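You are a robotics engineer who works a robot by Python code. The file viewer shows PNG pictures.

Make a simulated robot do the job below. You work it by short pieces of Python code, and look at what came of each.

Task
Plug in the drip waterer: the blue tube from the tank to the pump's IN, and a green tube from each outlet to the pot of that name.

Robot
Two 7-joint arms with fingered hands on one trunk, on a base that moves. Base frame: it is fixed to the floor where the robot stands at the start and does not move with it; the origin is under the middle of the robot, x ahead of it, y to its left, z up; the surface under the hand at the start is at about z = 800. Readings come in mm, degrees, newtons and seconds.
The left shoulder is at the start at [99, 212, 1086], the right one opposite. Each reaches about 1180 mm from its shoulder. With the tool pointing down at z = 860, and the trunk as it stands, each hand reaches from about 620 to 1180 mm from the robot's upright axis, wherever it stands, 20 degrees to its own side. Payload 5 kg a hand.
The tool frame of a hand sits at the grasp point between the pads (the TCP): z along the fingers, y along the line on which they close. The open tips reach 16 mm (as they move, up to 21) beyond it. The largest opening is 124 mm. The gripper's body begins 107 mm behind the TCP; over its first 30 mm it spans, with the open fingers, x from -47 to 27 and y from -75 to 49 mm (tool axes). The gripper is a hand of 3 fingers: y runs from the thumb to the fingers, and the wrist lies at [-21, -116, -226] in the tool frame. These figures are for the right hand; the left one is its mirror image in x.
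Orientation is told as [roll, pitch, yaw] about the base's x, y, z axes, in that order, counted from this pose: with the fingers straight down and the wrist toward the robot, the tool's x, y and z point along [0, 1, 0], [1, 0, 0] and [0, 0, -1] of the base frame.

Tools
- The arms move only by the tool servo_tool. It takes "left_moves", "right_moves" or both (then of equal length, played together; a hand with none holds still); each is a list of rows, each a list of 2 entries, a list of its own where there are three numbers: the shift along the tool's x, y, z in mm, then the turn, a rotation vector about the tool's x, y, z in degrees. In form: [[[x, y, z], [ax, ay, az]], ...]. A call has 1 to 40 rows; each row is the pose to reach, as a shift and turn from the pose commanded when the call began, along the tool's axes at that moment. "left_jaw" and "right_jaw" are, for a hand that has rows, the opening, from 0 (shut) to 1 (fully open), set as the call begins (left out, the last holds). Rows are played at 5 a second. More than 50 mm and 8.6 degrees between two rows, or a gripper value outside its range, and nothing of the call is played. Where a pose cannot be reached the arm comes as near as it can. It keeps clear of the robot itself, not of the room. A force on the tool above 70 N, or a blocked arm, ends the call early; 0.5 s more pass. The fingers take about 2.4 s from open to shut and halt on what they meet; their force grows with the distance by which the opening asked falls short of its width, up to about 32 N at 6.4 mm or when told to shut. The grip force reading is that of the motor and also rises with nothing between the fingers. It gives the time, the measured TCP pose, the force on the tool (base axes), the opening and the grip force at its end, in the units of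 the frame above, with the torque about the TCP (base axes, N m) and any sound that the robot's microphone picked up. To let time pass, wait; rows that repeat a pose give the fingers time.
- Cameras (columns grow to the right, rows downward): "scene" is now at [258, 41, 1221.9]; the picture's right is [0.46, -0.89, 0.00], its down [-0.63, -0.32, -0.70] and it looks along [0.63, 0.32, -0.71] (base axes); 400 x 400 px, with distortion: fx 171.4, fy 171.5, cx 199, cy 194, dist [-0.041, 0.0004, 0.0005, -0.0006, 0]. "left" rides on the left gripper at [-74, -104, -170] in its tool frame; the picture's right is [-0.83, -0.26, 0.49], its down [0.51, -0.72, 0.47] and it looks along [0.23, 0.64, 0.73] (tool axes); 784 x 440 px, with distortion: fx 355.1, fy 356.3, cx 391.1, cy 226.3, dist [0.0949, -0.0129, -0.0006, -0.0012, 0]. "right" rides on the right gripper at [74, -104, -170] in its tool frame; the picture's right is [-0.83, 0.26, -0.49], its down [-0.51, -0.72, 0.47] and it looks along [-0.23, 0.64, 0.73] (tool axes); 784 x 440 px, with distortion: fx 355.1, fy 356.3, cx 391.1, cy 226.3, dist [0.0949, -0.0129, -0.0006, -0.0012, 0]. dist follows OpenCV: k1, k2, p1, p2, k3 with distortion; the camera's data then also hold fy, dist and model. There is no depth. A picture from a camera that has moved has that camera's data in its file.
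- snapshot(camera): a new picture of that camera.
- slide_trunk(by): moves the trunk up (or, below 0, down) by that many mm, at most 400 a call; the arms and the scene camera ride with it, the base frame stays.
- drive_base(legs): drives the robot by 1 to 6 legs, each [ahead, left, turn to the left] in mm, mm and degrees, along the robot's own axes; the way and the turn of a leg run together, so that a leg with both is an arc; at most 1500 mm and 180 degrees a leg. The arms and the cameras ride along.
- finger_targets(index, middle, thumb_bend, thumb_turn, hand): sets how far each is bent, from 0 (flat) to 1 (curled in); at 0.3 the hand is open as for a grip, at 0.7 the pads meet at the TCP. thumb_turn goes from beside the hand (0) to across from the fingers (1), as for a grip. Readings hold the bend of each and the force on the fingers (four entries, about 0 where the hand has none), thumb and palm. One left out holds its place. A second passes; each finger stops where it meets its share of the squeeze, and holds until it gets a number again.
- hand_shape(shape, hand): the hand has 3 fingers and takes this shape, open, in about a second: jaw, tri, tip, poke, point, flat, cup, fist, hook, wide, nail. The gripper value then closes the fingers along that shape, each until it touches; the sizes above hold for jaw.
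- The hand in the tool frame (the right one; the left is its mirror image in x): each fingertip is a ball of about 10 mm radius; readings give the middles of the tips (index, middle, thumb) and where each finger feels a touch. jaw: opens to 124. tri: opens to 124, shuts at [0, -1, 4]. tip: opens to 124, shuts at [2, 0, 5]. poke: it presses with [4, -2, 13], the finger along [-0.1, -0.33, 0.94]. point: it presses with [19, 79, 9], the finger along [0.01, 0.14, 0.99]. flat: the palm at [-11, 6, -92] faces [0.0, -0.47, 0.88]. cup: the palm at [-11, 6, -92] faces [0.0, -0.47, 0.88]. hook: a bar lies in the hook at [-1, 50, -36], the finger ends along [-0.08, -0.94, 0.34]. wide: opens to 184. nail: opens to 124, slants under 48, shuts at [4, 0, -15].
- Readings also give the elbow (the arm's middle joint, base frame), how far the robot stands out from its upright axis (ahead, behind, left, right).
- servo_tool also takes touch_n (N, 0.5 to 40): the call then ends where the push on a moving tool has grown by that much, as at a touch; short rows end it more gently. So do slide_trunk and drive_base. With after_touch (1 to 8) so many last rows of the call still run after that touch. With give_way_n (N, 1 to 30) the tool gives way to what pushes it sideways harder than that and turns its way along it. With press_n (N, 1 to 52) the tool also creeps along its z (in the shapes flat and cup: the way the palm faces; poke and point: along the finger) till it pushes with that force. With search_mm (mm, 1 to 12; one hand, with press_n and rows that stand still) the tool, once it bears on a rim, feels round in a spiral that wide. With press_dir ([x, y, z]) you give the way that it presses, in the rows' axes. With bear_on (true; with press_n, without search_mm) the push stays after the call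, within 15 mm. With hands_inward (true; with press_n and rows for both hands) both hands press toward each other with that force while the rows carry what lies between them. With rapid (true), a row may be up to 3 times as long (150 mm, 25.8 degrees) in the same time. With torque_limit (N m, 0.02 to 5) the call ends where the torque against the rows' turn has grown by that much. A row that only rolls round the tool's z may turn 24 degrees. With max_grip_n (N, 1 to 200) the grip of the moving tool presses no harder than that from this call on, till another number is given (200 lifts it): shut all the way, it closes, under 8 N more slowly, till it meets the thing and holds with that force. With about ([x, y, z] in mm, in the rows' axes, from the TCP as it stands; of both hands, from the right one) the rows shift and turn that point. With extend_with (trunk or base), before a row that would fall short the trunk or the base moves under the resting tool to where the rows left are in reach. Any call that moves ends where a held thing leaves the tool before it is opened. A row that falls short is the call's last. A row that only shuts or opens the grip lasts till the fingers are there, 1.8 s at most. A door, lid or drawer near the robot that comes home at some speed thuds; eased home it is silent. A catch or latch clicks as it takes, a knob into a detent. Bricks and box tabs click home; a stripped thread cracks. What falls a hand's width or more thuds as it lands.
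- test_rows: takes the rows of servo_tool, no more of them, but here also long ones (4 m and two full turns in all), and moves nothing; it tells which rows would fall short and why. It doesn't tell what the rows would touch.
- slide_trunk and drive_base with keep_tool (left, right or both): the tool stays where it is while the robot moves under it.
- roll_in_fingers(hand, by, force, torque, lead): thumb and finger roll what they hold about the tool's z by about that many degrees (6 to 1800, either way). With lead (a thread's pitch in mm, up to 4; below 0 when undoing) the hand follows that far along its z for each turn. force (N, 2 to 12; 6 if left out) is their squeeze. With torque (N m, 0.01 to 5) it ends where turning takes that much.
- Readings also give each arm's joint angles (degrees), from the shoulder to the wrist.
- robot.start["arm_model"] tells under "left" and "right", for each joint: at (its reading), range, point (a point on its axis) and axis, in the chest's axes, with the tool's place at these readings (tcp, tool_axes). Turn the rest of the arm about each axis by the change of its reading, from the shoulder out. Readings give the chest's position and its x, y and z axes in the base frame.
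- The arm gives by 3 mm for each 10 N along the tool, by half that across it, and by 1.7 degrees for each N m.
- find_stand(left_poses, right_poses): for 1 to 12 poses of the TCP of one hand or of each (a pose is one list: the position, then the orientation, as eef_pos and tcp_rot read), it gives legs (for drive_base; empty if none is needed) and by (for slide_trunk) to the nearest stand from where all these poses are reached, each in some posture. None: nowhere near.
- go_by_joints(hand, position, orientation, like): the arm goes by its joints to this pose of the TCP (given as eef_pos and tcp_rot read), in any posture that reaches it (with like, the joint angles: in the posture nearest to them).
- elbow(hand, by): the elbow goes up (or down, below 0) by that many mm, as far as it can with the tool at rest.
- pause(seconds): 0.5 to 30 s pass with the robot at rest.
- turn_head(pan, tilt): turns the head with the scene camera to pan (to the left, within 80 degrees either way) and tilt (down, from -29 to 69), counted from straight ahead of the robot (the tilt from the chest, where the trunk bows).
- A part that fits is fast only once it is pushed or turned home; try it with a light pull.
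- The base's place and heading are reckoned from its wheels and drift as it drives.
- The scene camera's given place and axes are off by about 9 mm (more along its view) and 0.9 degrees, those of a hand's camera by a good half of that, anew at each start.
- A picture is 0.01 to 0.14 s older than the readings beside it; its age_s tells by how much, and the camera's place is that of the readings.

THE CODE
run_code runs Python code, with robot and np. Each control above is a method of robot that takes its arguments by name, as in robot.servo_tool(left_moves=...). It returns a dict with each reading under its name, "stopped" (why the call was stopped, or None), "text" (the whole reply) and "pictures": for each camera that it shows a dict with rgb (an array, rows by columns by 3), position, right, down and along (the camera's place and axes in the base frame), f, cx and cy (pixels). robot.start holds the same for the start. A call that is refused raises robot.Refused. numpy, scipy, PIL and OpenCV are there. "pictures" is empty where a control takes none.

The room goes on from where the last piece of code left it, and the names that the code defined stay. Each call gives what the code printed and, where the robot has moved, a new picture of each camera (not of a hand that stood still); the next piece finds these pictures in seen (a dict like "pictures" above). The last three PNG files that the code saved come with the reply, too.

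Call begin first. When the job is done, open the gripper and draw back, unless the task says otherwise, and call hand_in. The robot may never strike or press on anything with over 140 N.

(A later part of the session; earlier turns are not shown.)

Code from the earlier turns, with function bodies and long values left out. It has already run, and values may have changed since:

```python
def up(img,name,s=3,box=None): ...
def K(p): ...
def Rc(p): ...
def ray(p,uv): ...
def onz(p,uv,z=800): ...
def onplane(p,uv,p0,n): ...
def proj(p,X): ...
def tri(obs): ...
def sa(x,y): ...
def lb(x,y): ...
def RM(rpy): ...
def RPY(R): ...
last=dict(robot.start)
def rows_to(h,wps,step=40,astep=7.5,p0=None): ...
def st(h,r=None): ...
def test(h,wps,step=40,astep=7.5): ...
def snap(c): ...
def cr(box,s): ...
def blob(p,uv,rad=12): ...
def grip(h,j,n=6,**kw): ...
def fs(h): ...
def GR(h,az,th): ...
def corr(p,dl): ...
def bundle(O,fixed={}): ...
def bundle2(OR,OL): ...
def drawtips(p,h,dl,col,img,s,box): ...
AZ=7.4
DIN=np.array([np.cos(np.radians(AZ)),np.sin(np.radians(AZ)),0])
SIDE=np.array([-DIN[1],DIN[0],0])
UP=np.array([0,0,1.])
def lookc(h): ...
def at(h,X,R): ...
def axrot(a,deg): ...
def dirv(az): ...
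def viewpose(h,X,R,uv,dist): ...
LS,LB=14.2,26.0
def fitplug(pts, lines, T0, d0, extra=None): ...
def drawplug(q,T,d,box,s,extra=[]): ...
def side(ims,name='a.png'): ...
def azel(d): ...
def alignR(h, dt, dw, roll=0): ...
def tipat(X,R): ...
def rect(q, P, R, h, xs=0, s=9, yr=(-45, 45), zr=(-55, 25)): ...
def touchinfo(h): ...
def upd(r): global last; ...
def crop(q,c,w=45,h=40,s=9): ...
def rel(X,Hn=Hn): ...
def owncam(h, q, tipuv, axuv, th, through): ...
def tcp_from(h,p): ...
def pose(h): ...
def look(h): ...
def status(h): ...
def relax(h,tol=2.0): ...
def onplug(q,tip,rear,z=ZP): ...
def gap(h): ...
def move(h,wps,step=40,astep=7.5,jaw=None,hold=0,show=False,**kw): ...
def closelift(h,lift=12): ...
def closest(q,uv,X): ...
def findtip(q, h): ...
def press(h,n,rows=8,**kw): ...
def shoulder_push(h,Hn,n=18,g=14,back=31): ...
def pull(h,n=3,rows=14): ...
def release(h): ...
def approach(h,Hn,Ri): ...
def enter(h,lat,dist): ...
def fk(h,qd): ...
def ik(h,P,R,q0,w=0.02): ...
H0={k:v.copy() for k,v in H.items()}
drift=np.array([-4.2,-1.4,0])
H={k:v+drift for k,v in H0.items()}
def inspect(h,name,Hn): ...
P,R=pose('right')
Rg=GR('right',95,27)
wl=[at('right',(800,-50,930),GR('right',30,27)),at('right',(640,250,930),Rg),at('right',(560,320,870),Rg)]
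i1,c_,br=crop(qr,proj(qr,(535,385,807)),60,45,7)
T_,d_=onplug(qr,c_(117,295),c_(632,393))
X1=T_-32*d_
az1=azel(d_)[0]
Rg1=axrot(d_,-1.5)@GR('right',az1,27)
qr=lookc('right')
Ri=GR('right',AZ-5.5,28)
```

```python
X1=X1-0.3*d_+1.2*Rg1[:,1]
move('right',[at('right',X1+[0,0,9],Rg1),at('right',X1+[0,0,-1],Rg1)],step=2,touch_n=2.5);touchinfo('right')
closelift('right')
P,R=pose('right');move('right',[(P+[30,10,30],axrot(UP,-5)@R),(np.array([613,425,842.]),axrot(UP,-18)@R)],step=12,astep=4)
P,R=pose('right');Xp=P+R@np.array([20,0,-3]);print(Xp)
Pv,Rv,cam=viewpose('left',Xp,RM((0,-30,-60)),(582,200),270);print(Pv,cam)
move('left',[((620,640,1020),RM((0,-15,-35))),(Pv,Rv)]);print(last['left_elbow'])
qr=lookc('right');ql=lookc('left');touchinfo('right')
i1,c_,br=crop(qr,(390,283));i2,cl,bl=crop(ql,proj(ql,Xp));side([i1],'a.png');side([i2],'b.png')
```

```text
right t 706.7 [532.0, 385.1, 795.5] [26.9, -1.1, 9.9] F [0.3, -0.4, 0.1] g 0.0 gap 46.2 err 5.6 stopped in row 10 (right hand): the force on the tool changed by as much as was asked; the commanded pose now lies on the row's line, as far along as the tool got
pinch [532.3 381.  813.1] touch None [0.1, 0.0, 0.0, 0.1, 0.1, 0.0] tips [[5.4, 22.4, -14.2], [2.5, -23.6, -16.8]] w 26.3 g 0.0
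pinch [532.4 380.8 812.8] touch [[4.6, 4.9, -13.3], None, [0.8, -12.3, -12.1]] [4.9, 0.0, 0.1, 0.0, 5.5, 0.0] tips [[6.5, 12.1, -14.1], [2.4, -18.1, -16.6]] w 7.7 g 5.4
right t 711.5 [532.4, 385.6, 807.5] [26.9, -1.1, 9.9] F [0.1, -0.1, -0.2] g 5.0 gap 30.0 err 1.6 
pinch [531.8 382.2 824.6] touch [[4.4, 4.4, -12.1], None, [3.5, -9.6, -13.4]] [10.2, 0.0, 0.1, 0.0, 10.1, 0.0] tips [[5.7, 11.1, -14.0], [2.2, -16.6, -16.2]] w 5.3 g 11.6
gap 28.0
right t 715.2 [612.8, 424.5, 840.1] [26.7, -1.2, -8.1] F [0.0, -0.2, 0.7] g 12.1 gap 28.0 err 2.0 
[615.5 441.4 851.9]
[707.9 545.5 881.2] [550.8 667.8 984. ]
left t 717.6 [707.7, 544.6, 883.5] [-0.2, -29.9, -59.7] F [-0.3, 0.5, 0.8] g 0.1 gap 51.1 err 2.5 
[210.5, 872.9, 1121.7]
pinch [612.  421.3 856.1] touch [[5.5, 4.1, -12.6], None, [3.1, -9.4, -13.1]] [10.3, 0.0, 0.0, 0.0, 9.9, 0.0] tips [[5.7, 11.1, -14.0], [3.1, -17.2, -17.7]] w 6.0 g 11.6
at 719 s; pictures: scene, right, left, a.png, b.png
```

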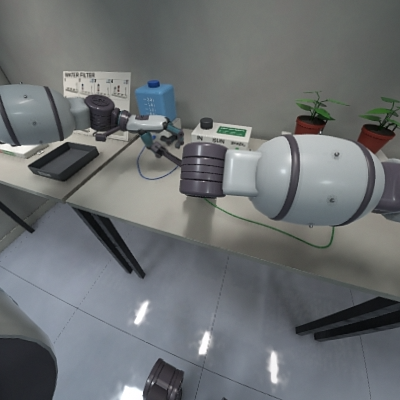

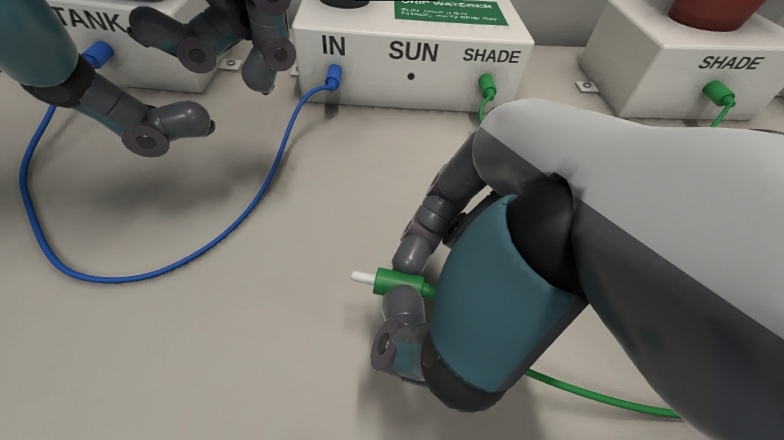

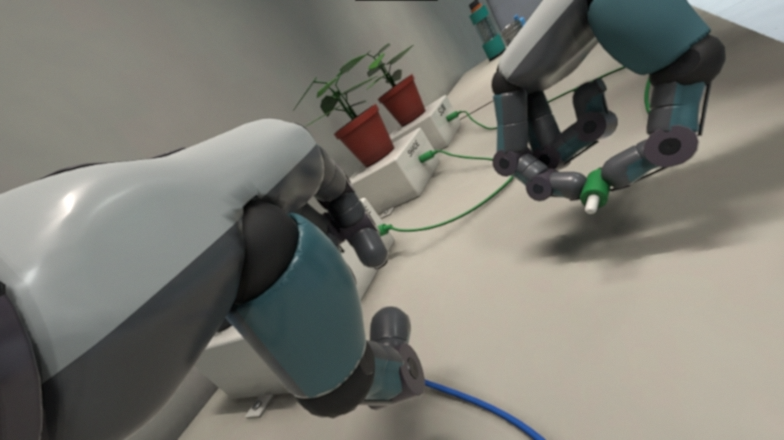

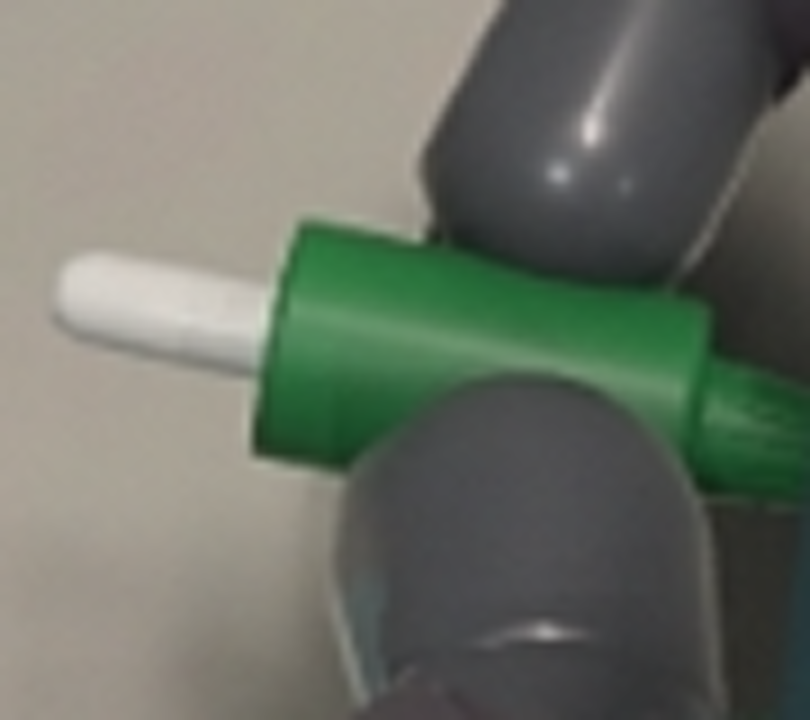

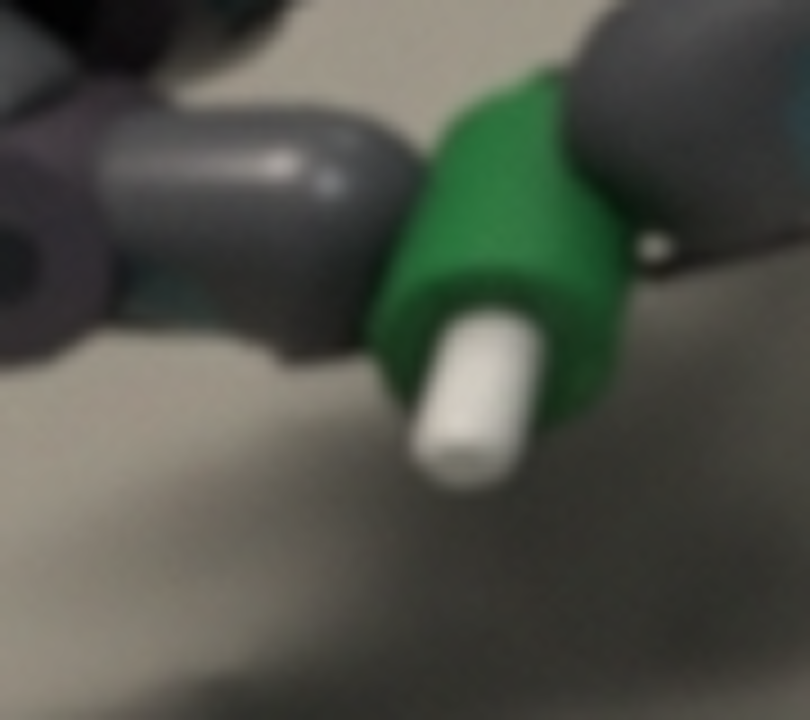

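```python
T,d=fitplug([(qr,c_(55,291),0),(ql,cl(461,463),0),(ql,cl(495,353),LS),(qr,c_(277,336),LS)],[(qr,c_(250,329)),(qr,c_(795,432)),(qr,c_(700,417))],Xp,dirv(84))
P,R=qr['tcp'];Tt=R.T@(T-P);dt=R.T@d;print(azel(d),Tt,dt.round(3).tolist(),Tt-32*dt)
move('left',[((640,680,1000),RM((0,-20,-45))),((520,800,1130),RM((0,0,-10)))])
Hn=H['pSUN'].copy()
for roll in (0,8,-8):
    Ri=alignR('right',dt,DIN,roll);print(roll,RPY(Ri),Ri[:,1].round(2).tolist())
    for dd in (-45,14): print(ik('right',*tipat(Hn+dd*DIN,Ri),np.array([125,5,-95,85,50,-105,160.])))
    wl=[tipat((720,430,870),alignR('right',dt,dirv(45))),tipat(Hn-85*DIN+20*UP,alignR('right',dt,dirv(22),roll)),tipat(Hn-40*DIN,Ri)]
    test('right',wl+[tipat(Hn+18*DIN,Ri)])
```

```text
res [0.01, 0.04, 0.38, 0.13, -0.41, -0.14, 0.03, -0.21, -0.01, -0.27, 0.1, -0.19, -0.07] off [-1.3 -0.5]
(np.float64(87.0), np.float64(0.5)) [30.6 -5.1  2.5] [0.894, -0.088, 0.438] [  2.   -2.3 -11.6]
left t 721.8 [518.6, 798.3, 1129.1] [-0.1, -0.4, -10.4] F [-0.5, -0.2, 0.2] g 0.0 gap 51.1 err 2.4 
0 [ 26.1   0.  -87.7] [0.04, -1.0, 0.0]
(array([ 127.6,  -11.9,  -99.3,   66.9,   63.3, -113. ,  170. ]), np.float64(2.0419318227874954), array([ 566.6,  119.1, 1084.3]))
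(array([ 123.6,  -15.6,  -94.1,   53.6,   53. , -111.3,  160.3]), np.float64(0.00670474689650413), array([ 556.1,  148.8, 1055.6]))
every row is in reach
right fingertips at the last pose, as now bent (base frame): [[870.0, 427.0, 844.0], [829.0, 440.0, 888.0], [865.0, 455.0, 846.0]]
8 [ 25.4   8.  -87.7] [0.04, -0.99, -0.14]
(array([ 122.3,   -7.8,  -89.9,   71.1,   57. , -113. ,  170. ]), np.float64(2.63387224574832), array([ 573.8,   86.4, 1046.7]))
(array([ 122.9,  -11.7,  -90.4,   58.4,   55. , -108.1,  163.6]), np.float64(0.004773627391911087), array([ 565.9,  118.5, 1051.8]))
every row is in reach
right fingertips at the last pose, as now bent (base frame): [[870.0, 427.0, 842.0], [830.0, 433.0, 888.0], [865.0, 454.0, 848.0]]
-8 [ 26.8  -8.  -87.7] [0.04, -0.99, 0.14]
(array([ 131.9,  -16.6, -108.7,   63.1,   69.2, -113. ,  169.8]), np.float64(0.010713377769178427), array([ 553.3,  155.4, 1112.1]))
(array([ 125. ,  -19.7, -100.3,   48.3,   53.7, -113. ,  157.3]), np.float64(0.010144407214630616), array([ 543.6,  180.4, 1063.1]))
every row is in reach
right fingertips at the last pose, as now bent (base frame): [[870.0, 428.0, 846.0], [828.0, 446.0, 887.0], [865.0, 456.0, 844.0]]
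at 722 s; pictures: scene, left
```

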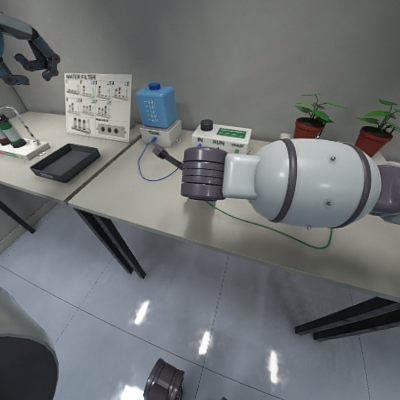

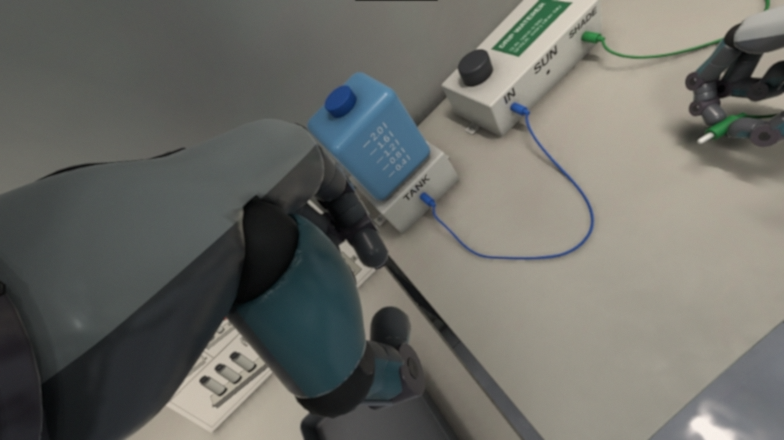

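```python
Ri=alignR('right',dt,DIN,0)
wl=[tipat((720,430,870),alignR('right',dt,dirv(45))),tipat(Hn-80*DIN+22*UP,alignR('right',dt,dirv(20))),tipat(Hn-35*DIN,Ri)]
r=move('right',wl,step=14,astep=4,hold=2);touchinfo('right');print(last['right_joint angles'])
qa,ba=inspect('right','a.png',Hn)
```

```text
right t 726.8 [818.0, 432.5, 829.1] [26.2, 0.3, -87.6] F [0.7, -0.5, -0.1] g 12.5 gap 28.7 err 1.0 
pinch [814.9 432.5 845.2] touch [[4.7, 5.6, -11.9], None, [3.0, -8.5, -13.2]] [10.0, 0.0, 0.1, 0.0, 9.3, 0.0] tips [[5.7, 11.1, -14.0], [3.1, -17.2, -17.7]] w 5.3 g 12.5
[124.7, -11.7, -95.1, 65.9, 57.6, -115.2, 168.3]
hole pred [290.8 261.7] seen [294.6 263.5] at z [878.8 442.7 840.5] | tip rel (along,side,up) [-34.9   0.9  -0.4] (np.float64(7.6), np.float64(0.0))
at 727 s; pictures: scene, right, a.png
```

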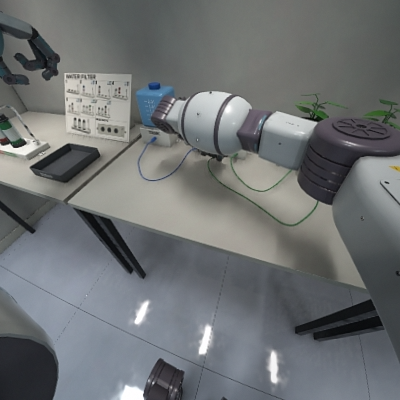

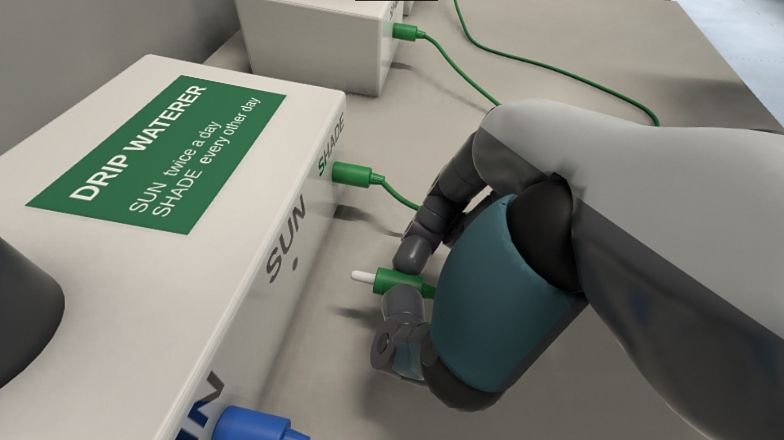

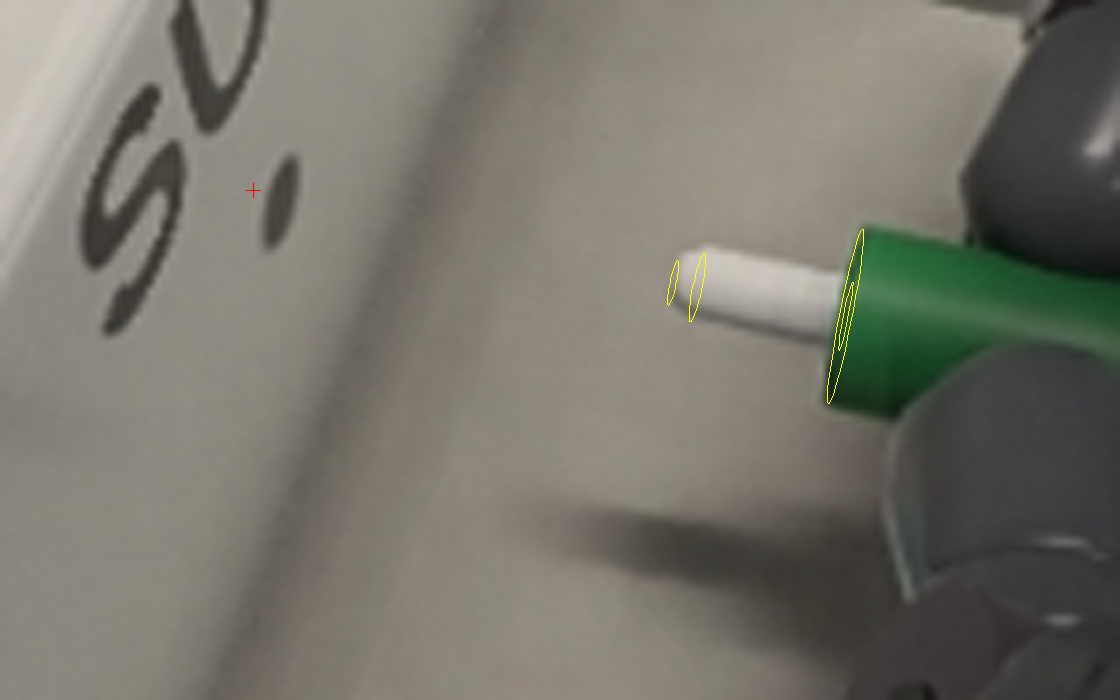

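```python
Hn=onz(qa,ba,840.5)
grip('right',0.0,5,max_grip_n=18);touchinfo('right')
q,lat,dist=approach('right',Hn,Ri)
if np.linalg.norm(lat)<2.0:
    r=enter('right',lat,dist);print(last['right_joint angles'])
    qr=lookc('right');side([crop(qr,(375,280),50,35,8)[0]],'b.png')
```

```text
pinch [814.9 432.6 845. ] touch [[3.8, 4.9, -12.4], None, [2.9, -9.1, -12.4]] [8.9, 0.0, 0.1, 0.0, 8.3, 0.0] tips [[5.6, 10.9, -13.5], [3.1, -16.6, -15.9]] w 4.3 g 8.5
right t 729.5 [836.3, 434.5, 829.8] [26.2, -0.2, -88.0] F [-1.0, 0.1, 0.2] g 8.1 gap 27.7 err 0.6 
hole pred [324.9 272.9] seen [326.2 272.6] at z [878.2 442.3 840.5] | tip rel (along,side,up) [-14.6  -1.2   1. ] (np.float64(7.2), np.float64(-0.0))
lateral correction [-0.11, 0.84, -0.97]
right t 733.5 [854.9, 436.9, 829.1] [26.3, -0.2, -87.9] F [-2.6, -0.8, 0.6] g 17.4 gap 27.3 err 1.9 
press 5 F [-3.1 -0.4  0.3] tip [ 8.2 -0.4 -0. ] g 17.6 gap 28.3 
[124.8, -15.0, -96.4, 55.8, 56.2, -111.3, 162.9]
at 737 s; pictures: scene, right, a.png, b.png
```

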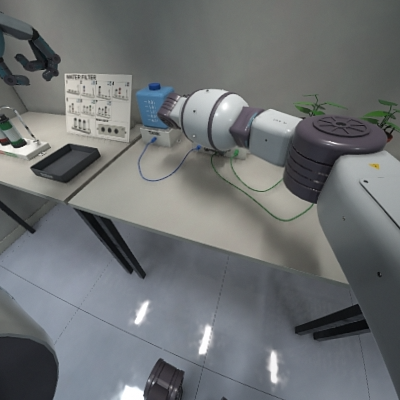

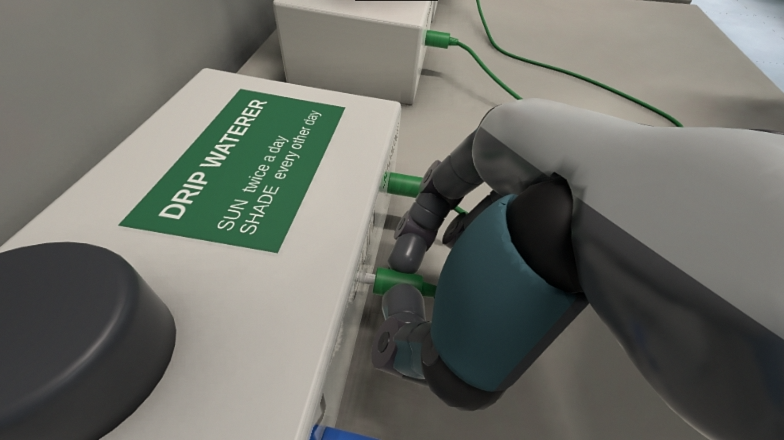

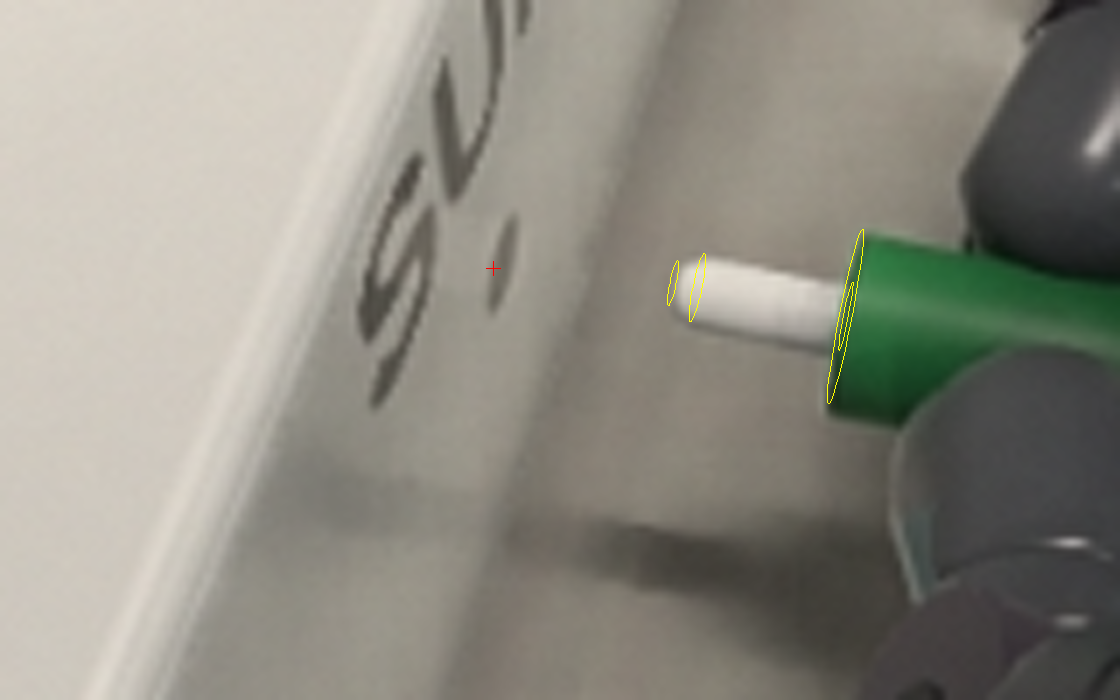

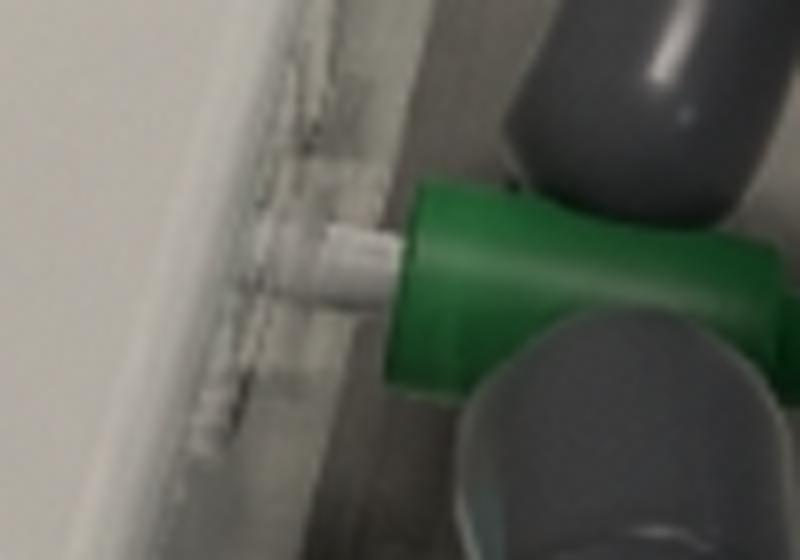

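```python
r=press('right',15,18);touchinfo('right')
qr=lookc('right');side([crop(qr,(375,280),50,35,10)[0]])
```

```text
press 15 F [-10.9  -2.5   0.1] tip [15.5 -0.6  1.5] g 18.4 gap 28.3 heard: snap
pinch [862.4 438.4 846.7] touch [[6.4, 5.6, -9.1], None, [5.3, -8.5, -9.6]] [19.9, 0.0, 0.0, 0.0, 16.7, 0.0] tips [[8.9, 11.4, -13.2], [3.3, -16.3, -15.4]] w 4.3 g 18.4
at 741 s; pictures: scene, right, a.png
```

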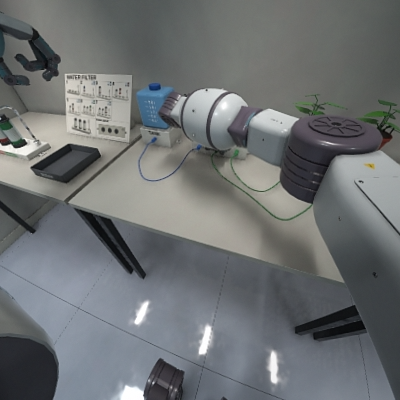

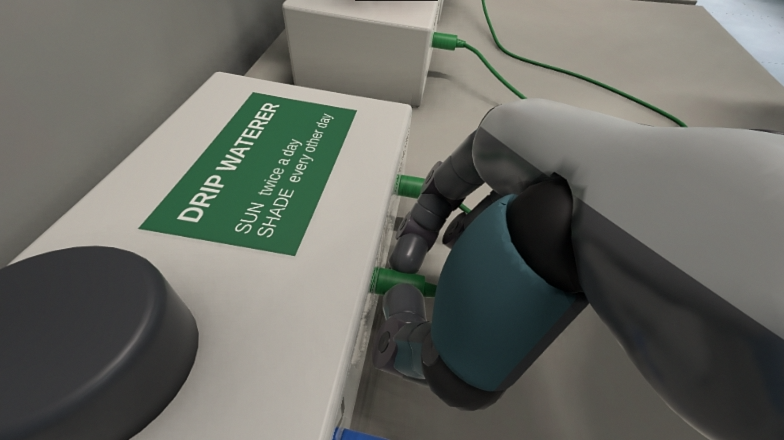

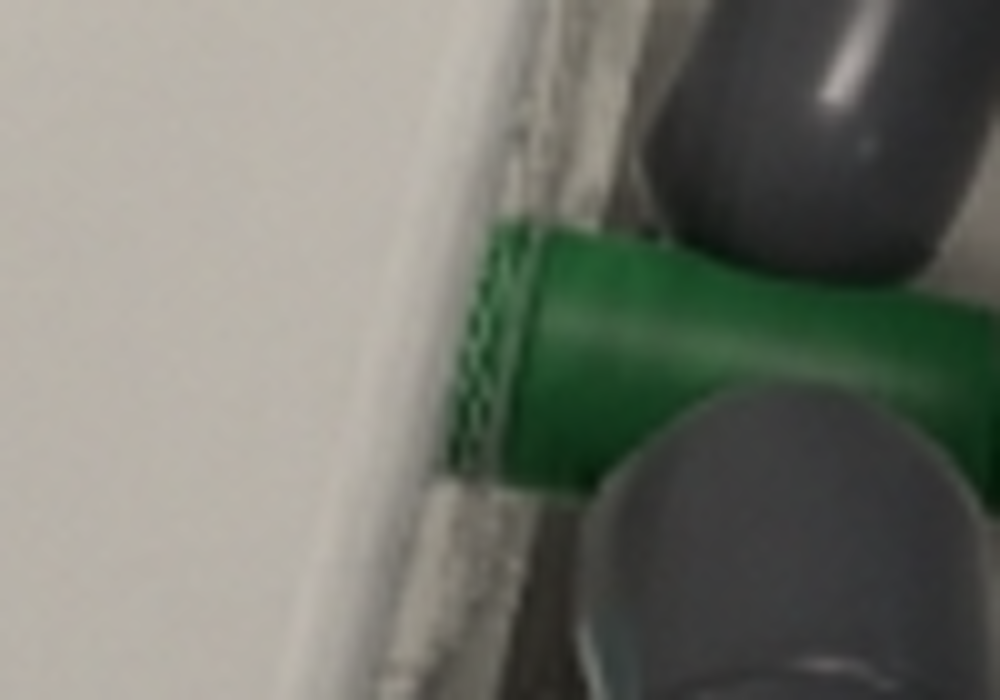

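```python
P,R=pose('right');move('right',[(P-3*DIN-0.5*SIDE,R)],hold=1)
grip('right',0.19,8);touchinfo('right')
P,R=pose('right');move('right',[(P-3*DIN+25*UP,R),(P-5*DIN+60*UP,axrot(UP,5)@R)],step=8)
qr=lookc('right');up(qr['rgb'],'a.png',4,(250,110,480,440))
```

```text
right t 741.3 [866.1, 437.0, 830.4] [26.4, -0.2, -87.8] F [-8.9, -2.3, -0.1] g 18.4 gap 27.2 err 3.1 
pinch [862.3 438.7 846.6] touch None [0.0, 0.0, 0.0, 0.1, 0.0, 0.0] tips [[3.8, 22.0, -14.2], [2.9, -23.7, -16.6]] w 25.0 g 0.0
right t 747.1 [863.1, 436.8, 888.0] [26.4, -0.3, -83.2] F [-0.3, 0.1, 0.0] g 0.0 gap 45.8 err 3.5
at 748 s; pictures: scene, right, a.png
```

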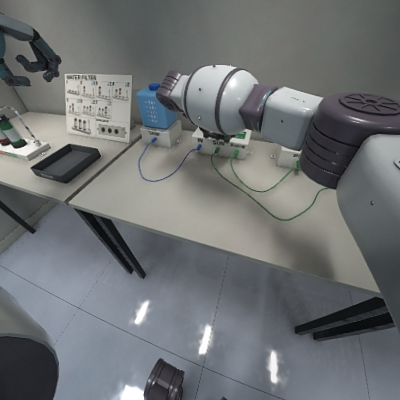

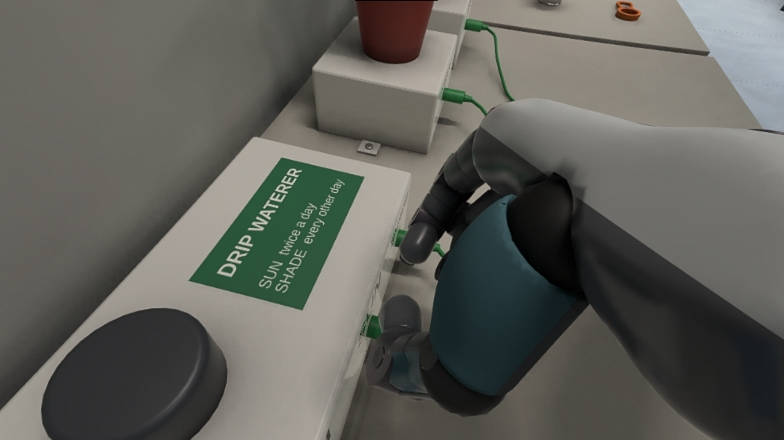

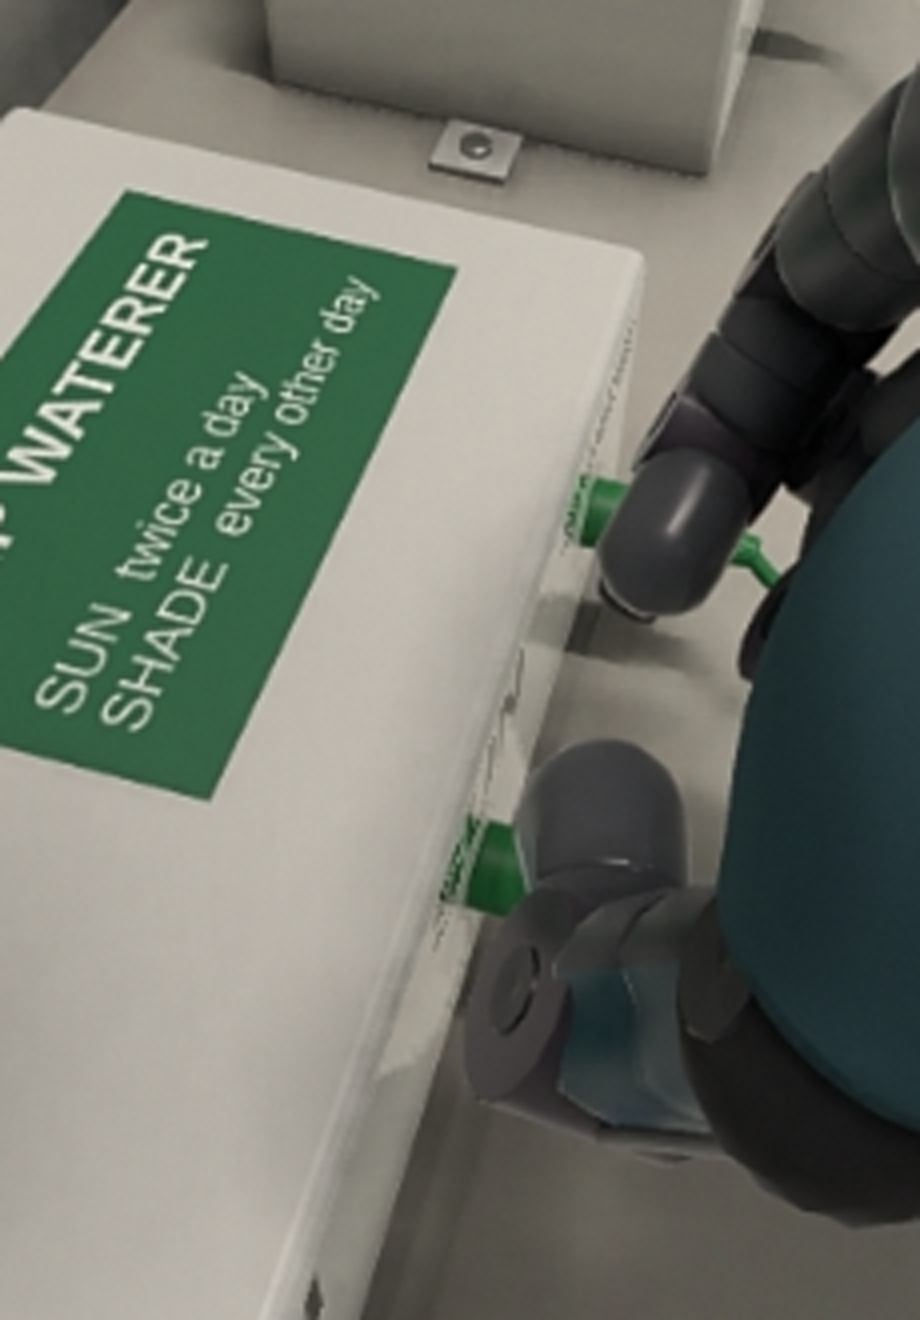

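```python
print(pose('right'))
print(pose('left'))
wps=[at('right',(790,400,960),GR('right',40,27)), ((690,0,1060),RM((0,0,10)))]
print(wps)
try:
    print(test('right',wps))
except Exception as e:
    print('err',e)
```

```text
(array([862.6, 437.8, 889.6]), array([[ 0.9,  0.1,  0.4],
       [ 0.1, -1. ,  0. ],
       [ 0.4,  0. , -0.9]]))
(array([ 519. ,  800.3, 1129.6]), array([[ 0.2,  1. ,  0. ],
       [ 1. , -0.2, -0. ],
       [-0. ,  0. , -1. ]]))
[(array([793.2, 402. , 943.9]), array([[ 0.7,  0.6,  0.3],
       [ 0.6, -0.8,  0.3],
       [ 0.5,  0. , -0.9]])), ((690, 0, 1060), array([[-0.2,  1. ,  0. ],
       [ 1. ,  0.2,  0. ],
       [ 0. ,  0. , -1. ]]))]
every row is in reach
right fingertips at the last pose, as now bent (base frame): [[715.0, 6.0, 1073.0], [692.0, -14.0, 1116.0], [670.0, -3.0, 1076.0]]
{'stopped': None, 'text': 'every row is in reach\nright fingertips at the last pose, as now bent (base frame): [[715.0, 6.0, 1073.0], [692.0, -14.0, 1116.0], [670.0, -3.0, 1076.0]]', 'every row is in reach': '', 'right fingertips at the last pose, as now bent (base frame)': [[715.0, 6.0, 1073.0], [692.0, -14.0, 1116.0], [670.0, -3.0, 1076.0]], 'pictures': {}}
at 748 s; pictures: scene
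```

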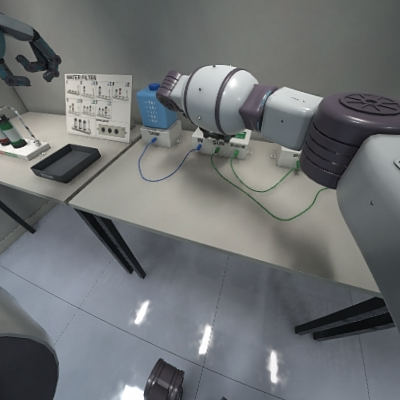

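```python
p,R=pose('right')
r=move('right',[(p+np.array([-25,0,35]),R), at('right',(790,420,970),GR('right',40,27))],step=25)
print(r['stopped'], r['right_joint_pos'] if 'right_joint_pos' in r else [k for k in r])
```

```text
right t 749.6 [794.5, 420.7, 953.9] [26.9, 0.0, -49.8] F [0.0, 0.7, 0.8] g 0.1 gap 45.8 err 1.9 
None ['stopped', 'text', 'clock', 'left_eef_pos', 'left_tcp_rot', 'left_ft_force', 'left_wrist_torque', 'left_width', 'left_gripper_force', 'left_shape', 'left_bend', 'left_finger forces', 'left_fingertips', 'left_joint angles', 'left_elbow', 'right_eef_pos', 'right_tcp_rot', 'right_ft_force', 'right_wrist_torque', 'right_width', 'right_gripper_force', 'right_shape', 'right_bend', 'right_finger forces', 'right_fingertips', 'right_joint angles', 'right_elbow', "right joints allow a turn about the tool's z of", 'trunk travel left (down, up)', 'robot x, y, heading', 'stands out', 'chest position', 'chest axes', 'head pan, tilt', 'pictures', 'err']
at 750 s; pictures: scene, right
```

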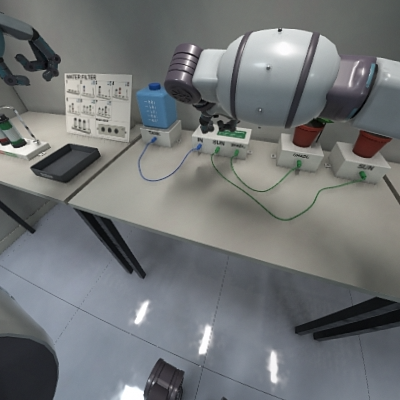

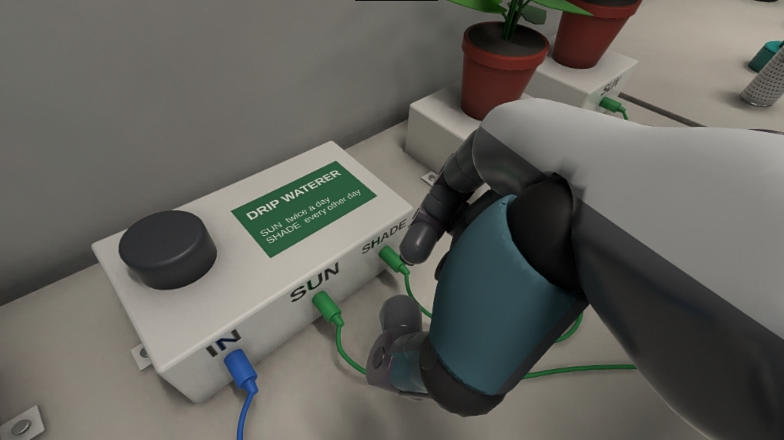

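```python
from PIL import Image
im=Image.fromarray(seen['right']['rgb'])
im.crop((180,200,440,420)).resize((1040,880),Image.LANCZOS).save('pump.png')
wps=[at('right',(770,560,990),GR('right',50,27))]
test('right',wps)
wps2=[at('right',(750,660,975),GR('right',50,27))]
test('right',wps2)
```

```text
every row is in reach
right fingertips at the last pose, as now bent (base frame): [[788.0, 547.0, 988.0], [746.0, 538.0, 1019.0], [752.0, 574.0, 991.0]]
every row is in reach
right fingertips at the last pose, as now bent (base frame): [[768.0, 647.0, 974.0], [726.0, 638.0, 1005.0], [732.0, 674.0, 976.0]]
at 750 s; pictures: scene, pump.png
```

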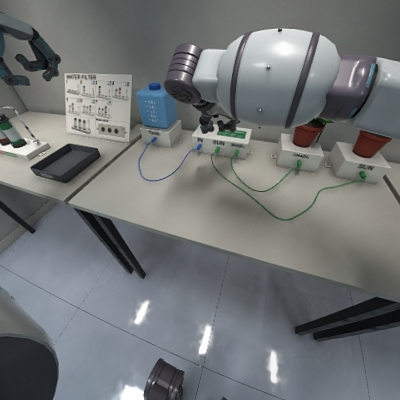

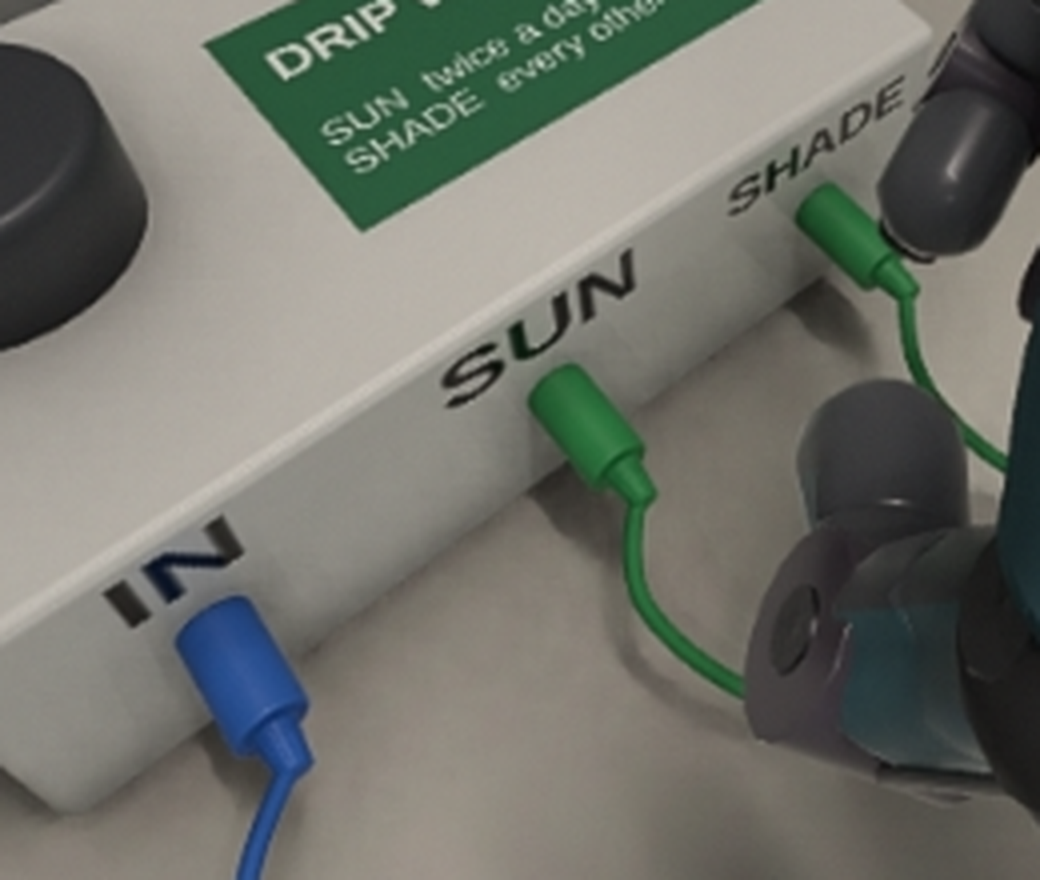

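```python
q=snap('left')
Image.fromarray(q['rgb']).save('left.png')
for k,v in H.items():
    try: print(k,v,proj(q,np.array(v)))
    except Exception as e: print(k,v,e)
```

```text
IN [867.2 523.  839.8] [514.5 104.5]
SHADE [918.3 125.1 840.5] [708.1 -88. ]
SUN [946.5 -92.3 841.7] [ 829.3 -209.3]
TANK [838.6 742.6 839.6] [422.  196.3]
pSHADE [887.2 363.6 840.7] [587.4  31.9]
pSUN [881.4 442.3 840.5] [549.   67.7]
at 750 s; pictures: left.png
```

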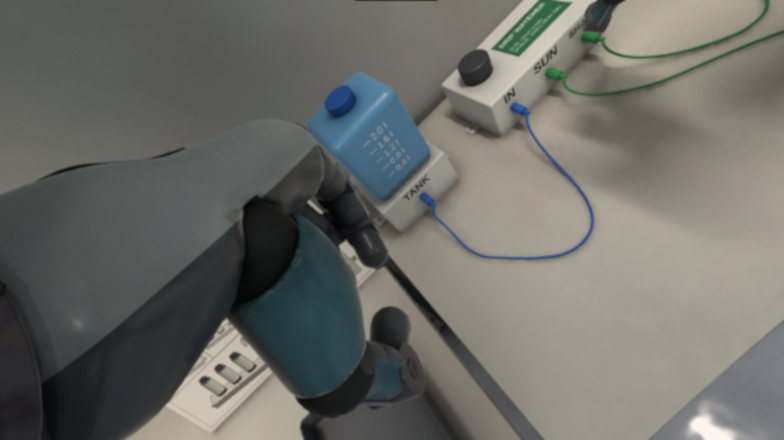

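```python
wps=[at('right',(790,130,975),GR('right',60,27))]
t=test('right',wps)
if 'every row' in t['text']:
    r=move('right',wps)
    q=snap('right')
    for k in ('SHADE','SUN'): print(k,proj(q,np.array(H[k])))
```

```text
every row is in reach
right fingertips at the last pose, as now bent (base frame): [[812.0, 120.0, 971.0], [773.0, 104.0, 1003.0], [772.0, 141.0, 974.0]]
right t 751.7 [794.0, 133.1, 956.8] [27.0, 0.2, -29.7] F [0.4, -0.7, 0.2] g 0.1 gap 45.8 err 2.7 
SHADE [367.  249.1]
SUN [538.  200.6]
at 752 s; pictures: scene, right
```

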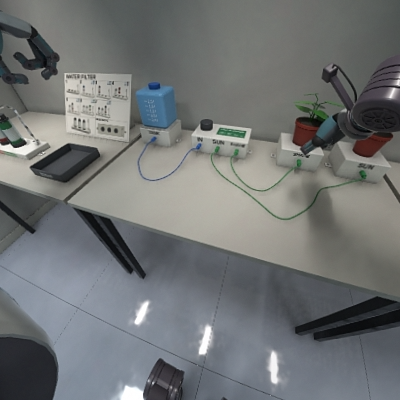

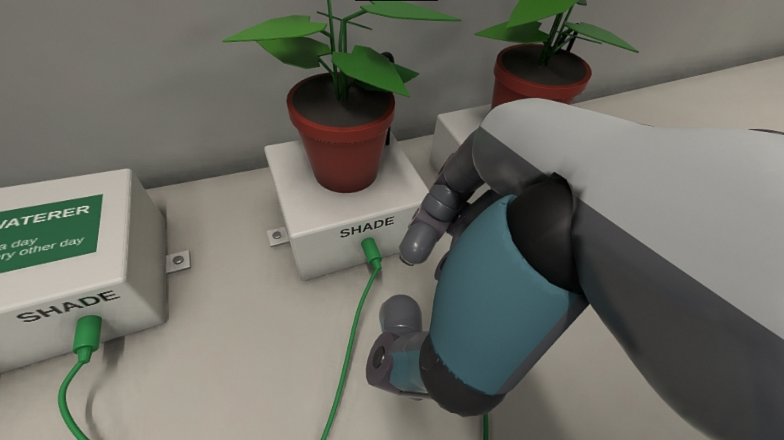

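```python
a=Image.fromarray(seen['right']['rgb']).crop((320,200,420,300)).resize((500,500),Image.LANCZOS)
wps=[at('right',(810,-110,975),GR('right',60,27))]
t=test('right',wps)
if 'every row' in t['text']:
    r=move('right',wps)
    q=snap('right'); u=proj(q,np.array(H['SUN'])); print(u)
    b=Image.fromarray(q['rgb']).crop((int(u[0])-50,int(u[1])-50,int(u[0])+50,int(u[1])+50)).resize((500,500),Image.LANCZOS)
    c=Image.new('RGB',(1000,500)); c.paste(a,(0,0)); c.paste(b,(500,0)); c.save('pots.png')
wl=[at('left',(740,740,975),GR('left',-35,27))]
test('left',wl)
```

```text
every row is in reach
right fingertips at the last pose, as now bent (base frame): [[830.0, -120.0, 973.0], [791.0, -136.0, 1004.0], [790.0, -100.0, 975.0]]
right t 753.8 [812.9, -106.0, 957.6] [27.0, 0.2, -30.1] F [0.9, 0.2, -0.7] g 0.1 gap 45.8 err 1.8 
[344.8 247. ]
every row is in reach
left fingertips at the last pose, as now bent (base frame): [[753.0, 758.0, 973.0], [708.0, 754.0, 1004.0], [723.0, 718.0, 975.0]]
at 754 s; pictures: scene, right, pots.png
```

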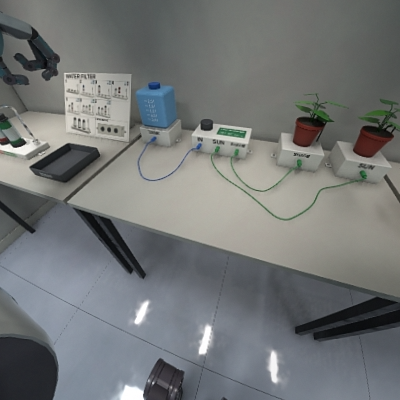

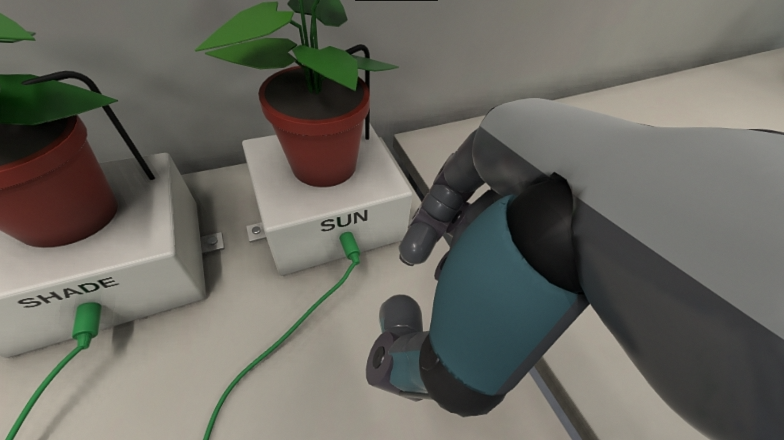

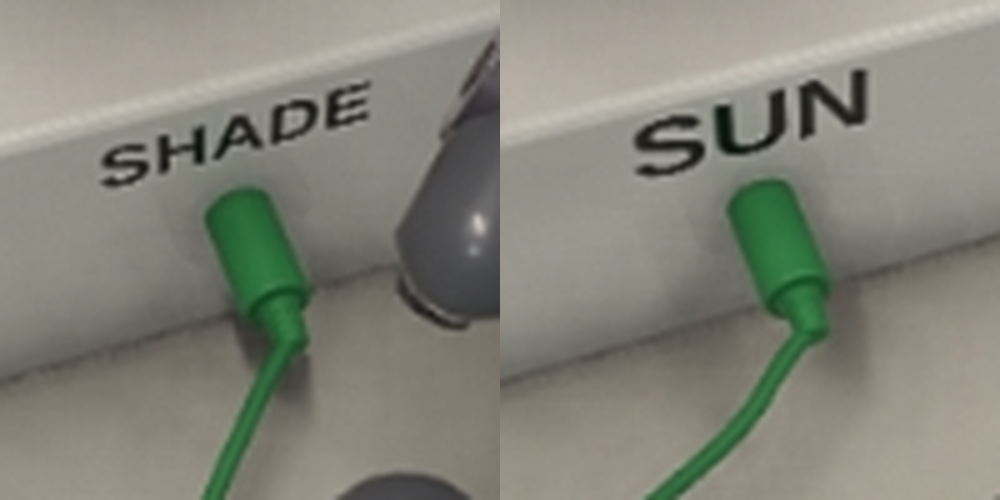

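```python
wr=[((690,-100,1060),RM((0,0,0)))]
t=test('right',wr)
if 'every row' in t['text']: move('right',wr)
wl=[at('left',(720,720,985),GR('left',-35,27))]
t=test('left',wl)
if 'every row' in t['text']:
    move('left',wl)
    q=snap('left'); u=proj(q,np.array(H['TANK'])); print(u)
    Image.fromarray(q['rgb']).crop((int(u[0])-60,int(u[1])-60,int(u[0])+60,int(u[1])+60)).resize((720,720),Image.LANCZOS).save('tank.png')
```

```text
every row is in reach
right fingertips at the last pose, as now bent (base frame): [[710.0, -97.0, 1074.0], [684.0, -113.0, 1117.0], [665.0, -98.0, 1077.0]]
right t 755.5 [687.4, -101.1, 1060.3] [-0.3, -0.1, 0.2] F [0.6, -0.1, -0.3] g 0.0 gap 45.8 err 2.8 
every row is in reach
left fingertips at the last pose, as now bent (base frame): [[735.0, 740.0, 982.0], [690.0, 736.0, 1013.0], [705.0, 699.0, 984.0]]
left t 758.0 [723.0, 716.4, 968.0] [-26.7, -0.1, 55.1] F [0.5, 0.0, 0.1] g 0.0 gap 51.1 err 2.4 
[448.2 269.4]
at 758 s; pictures: scene, right, left, tank.png
```

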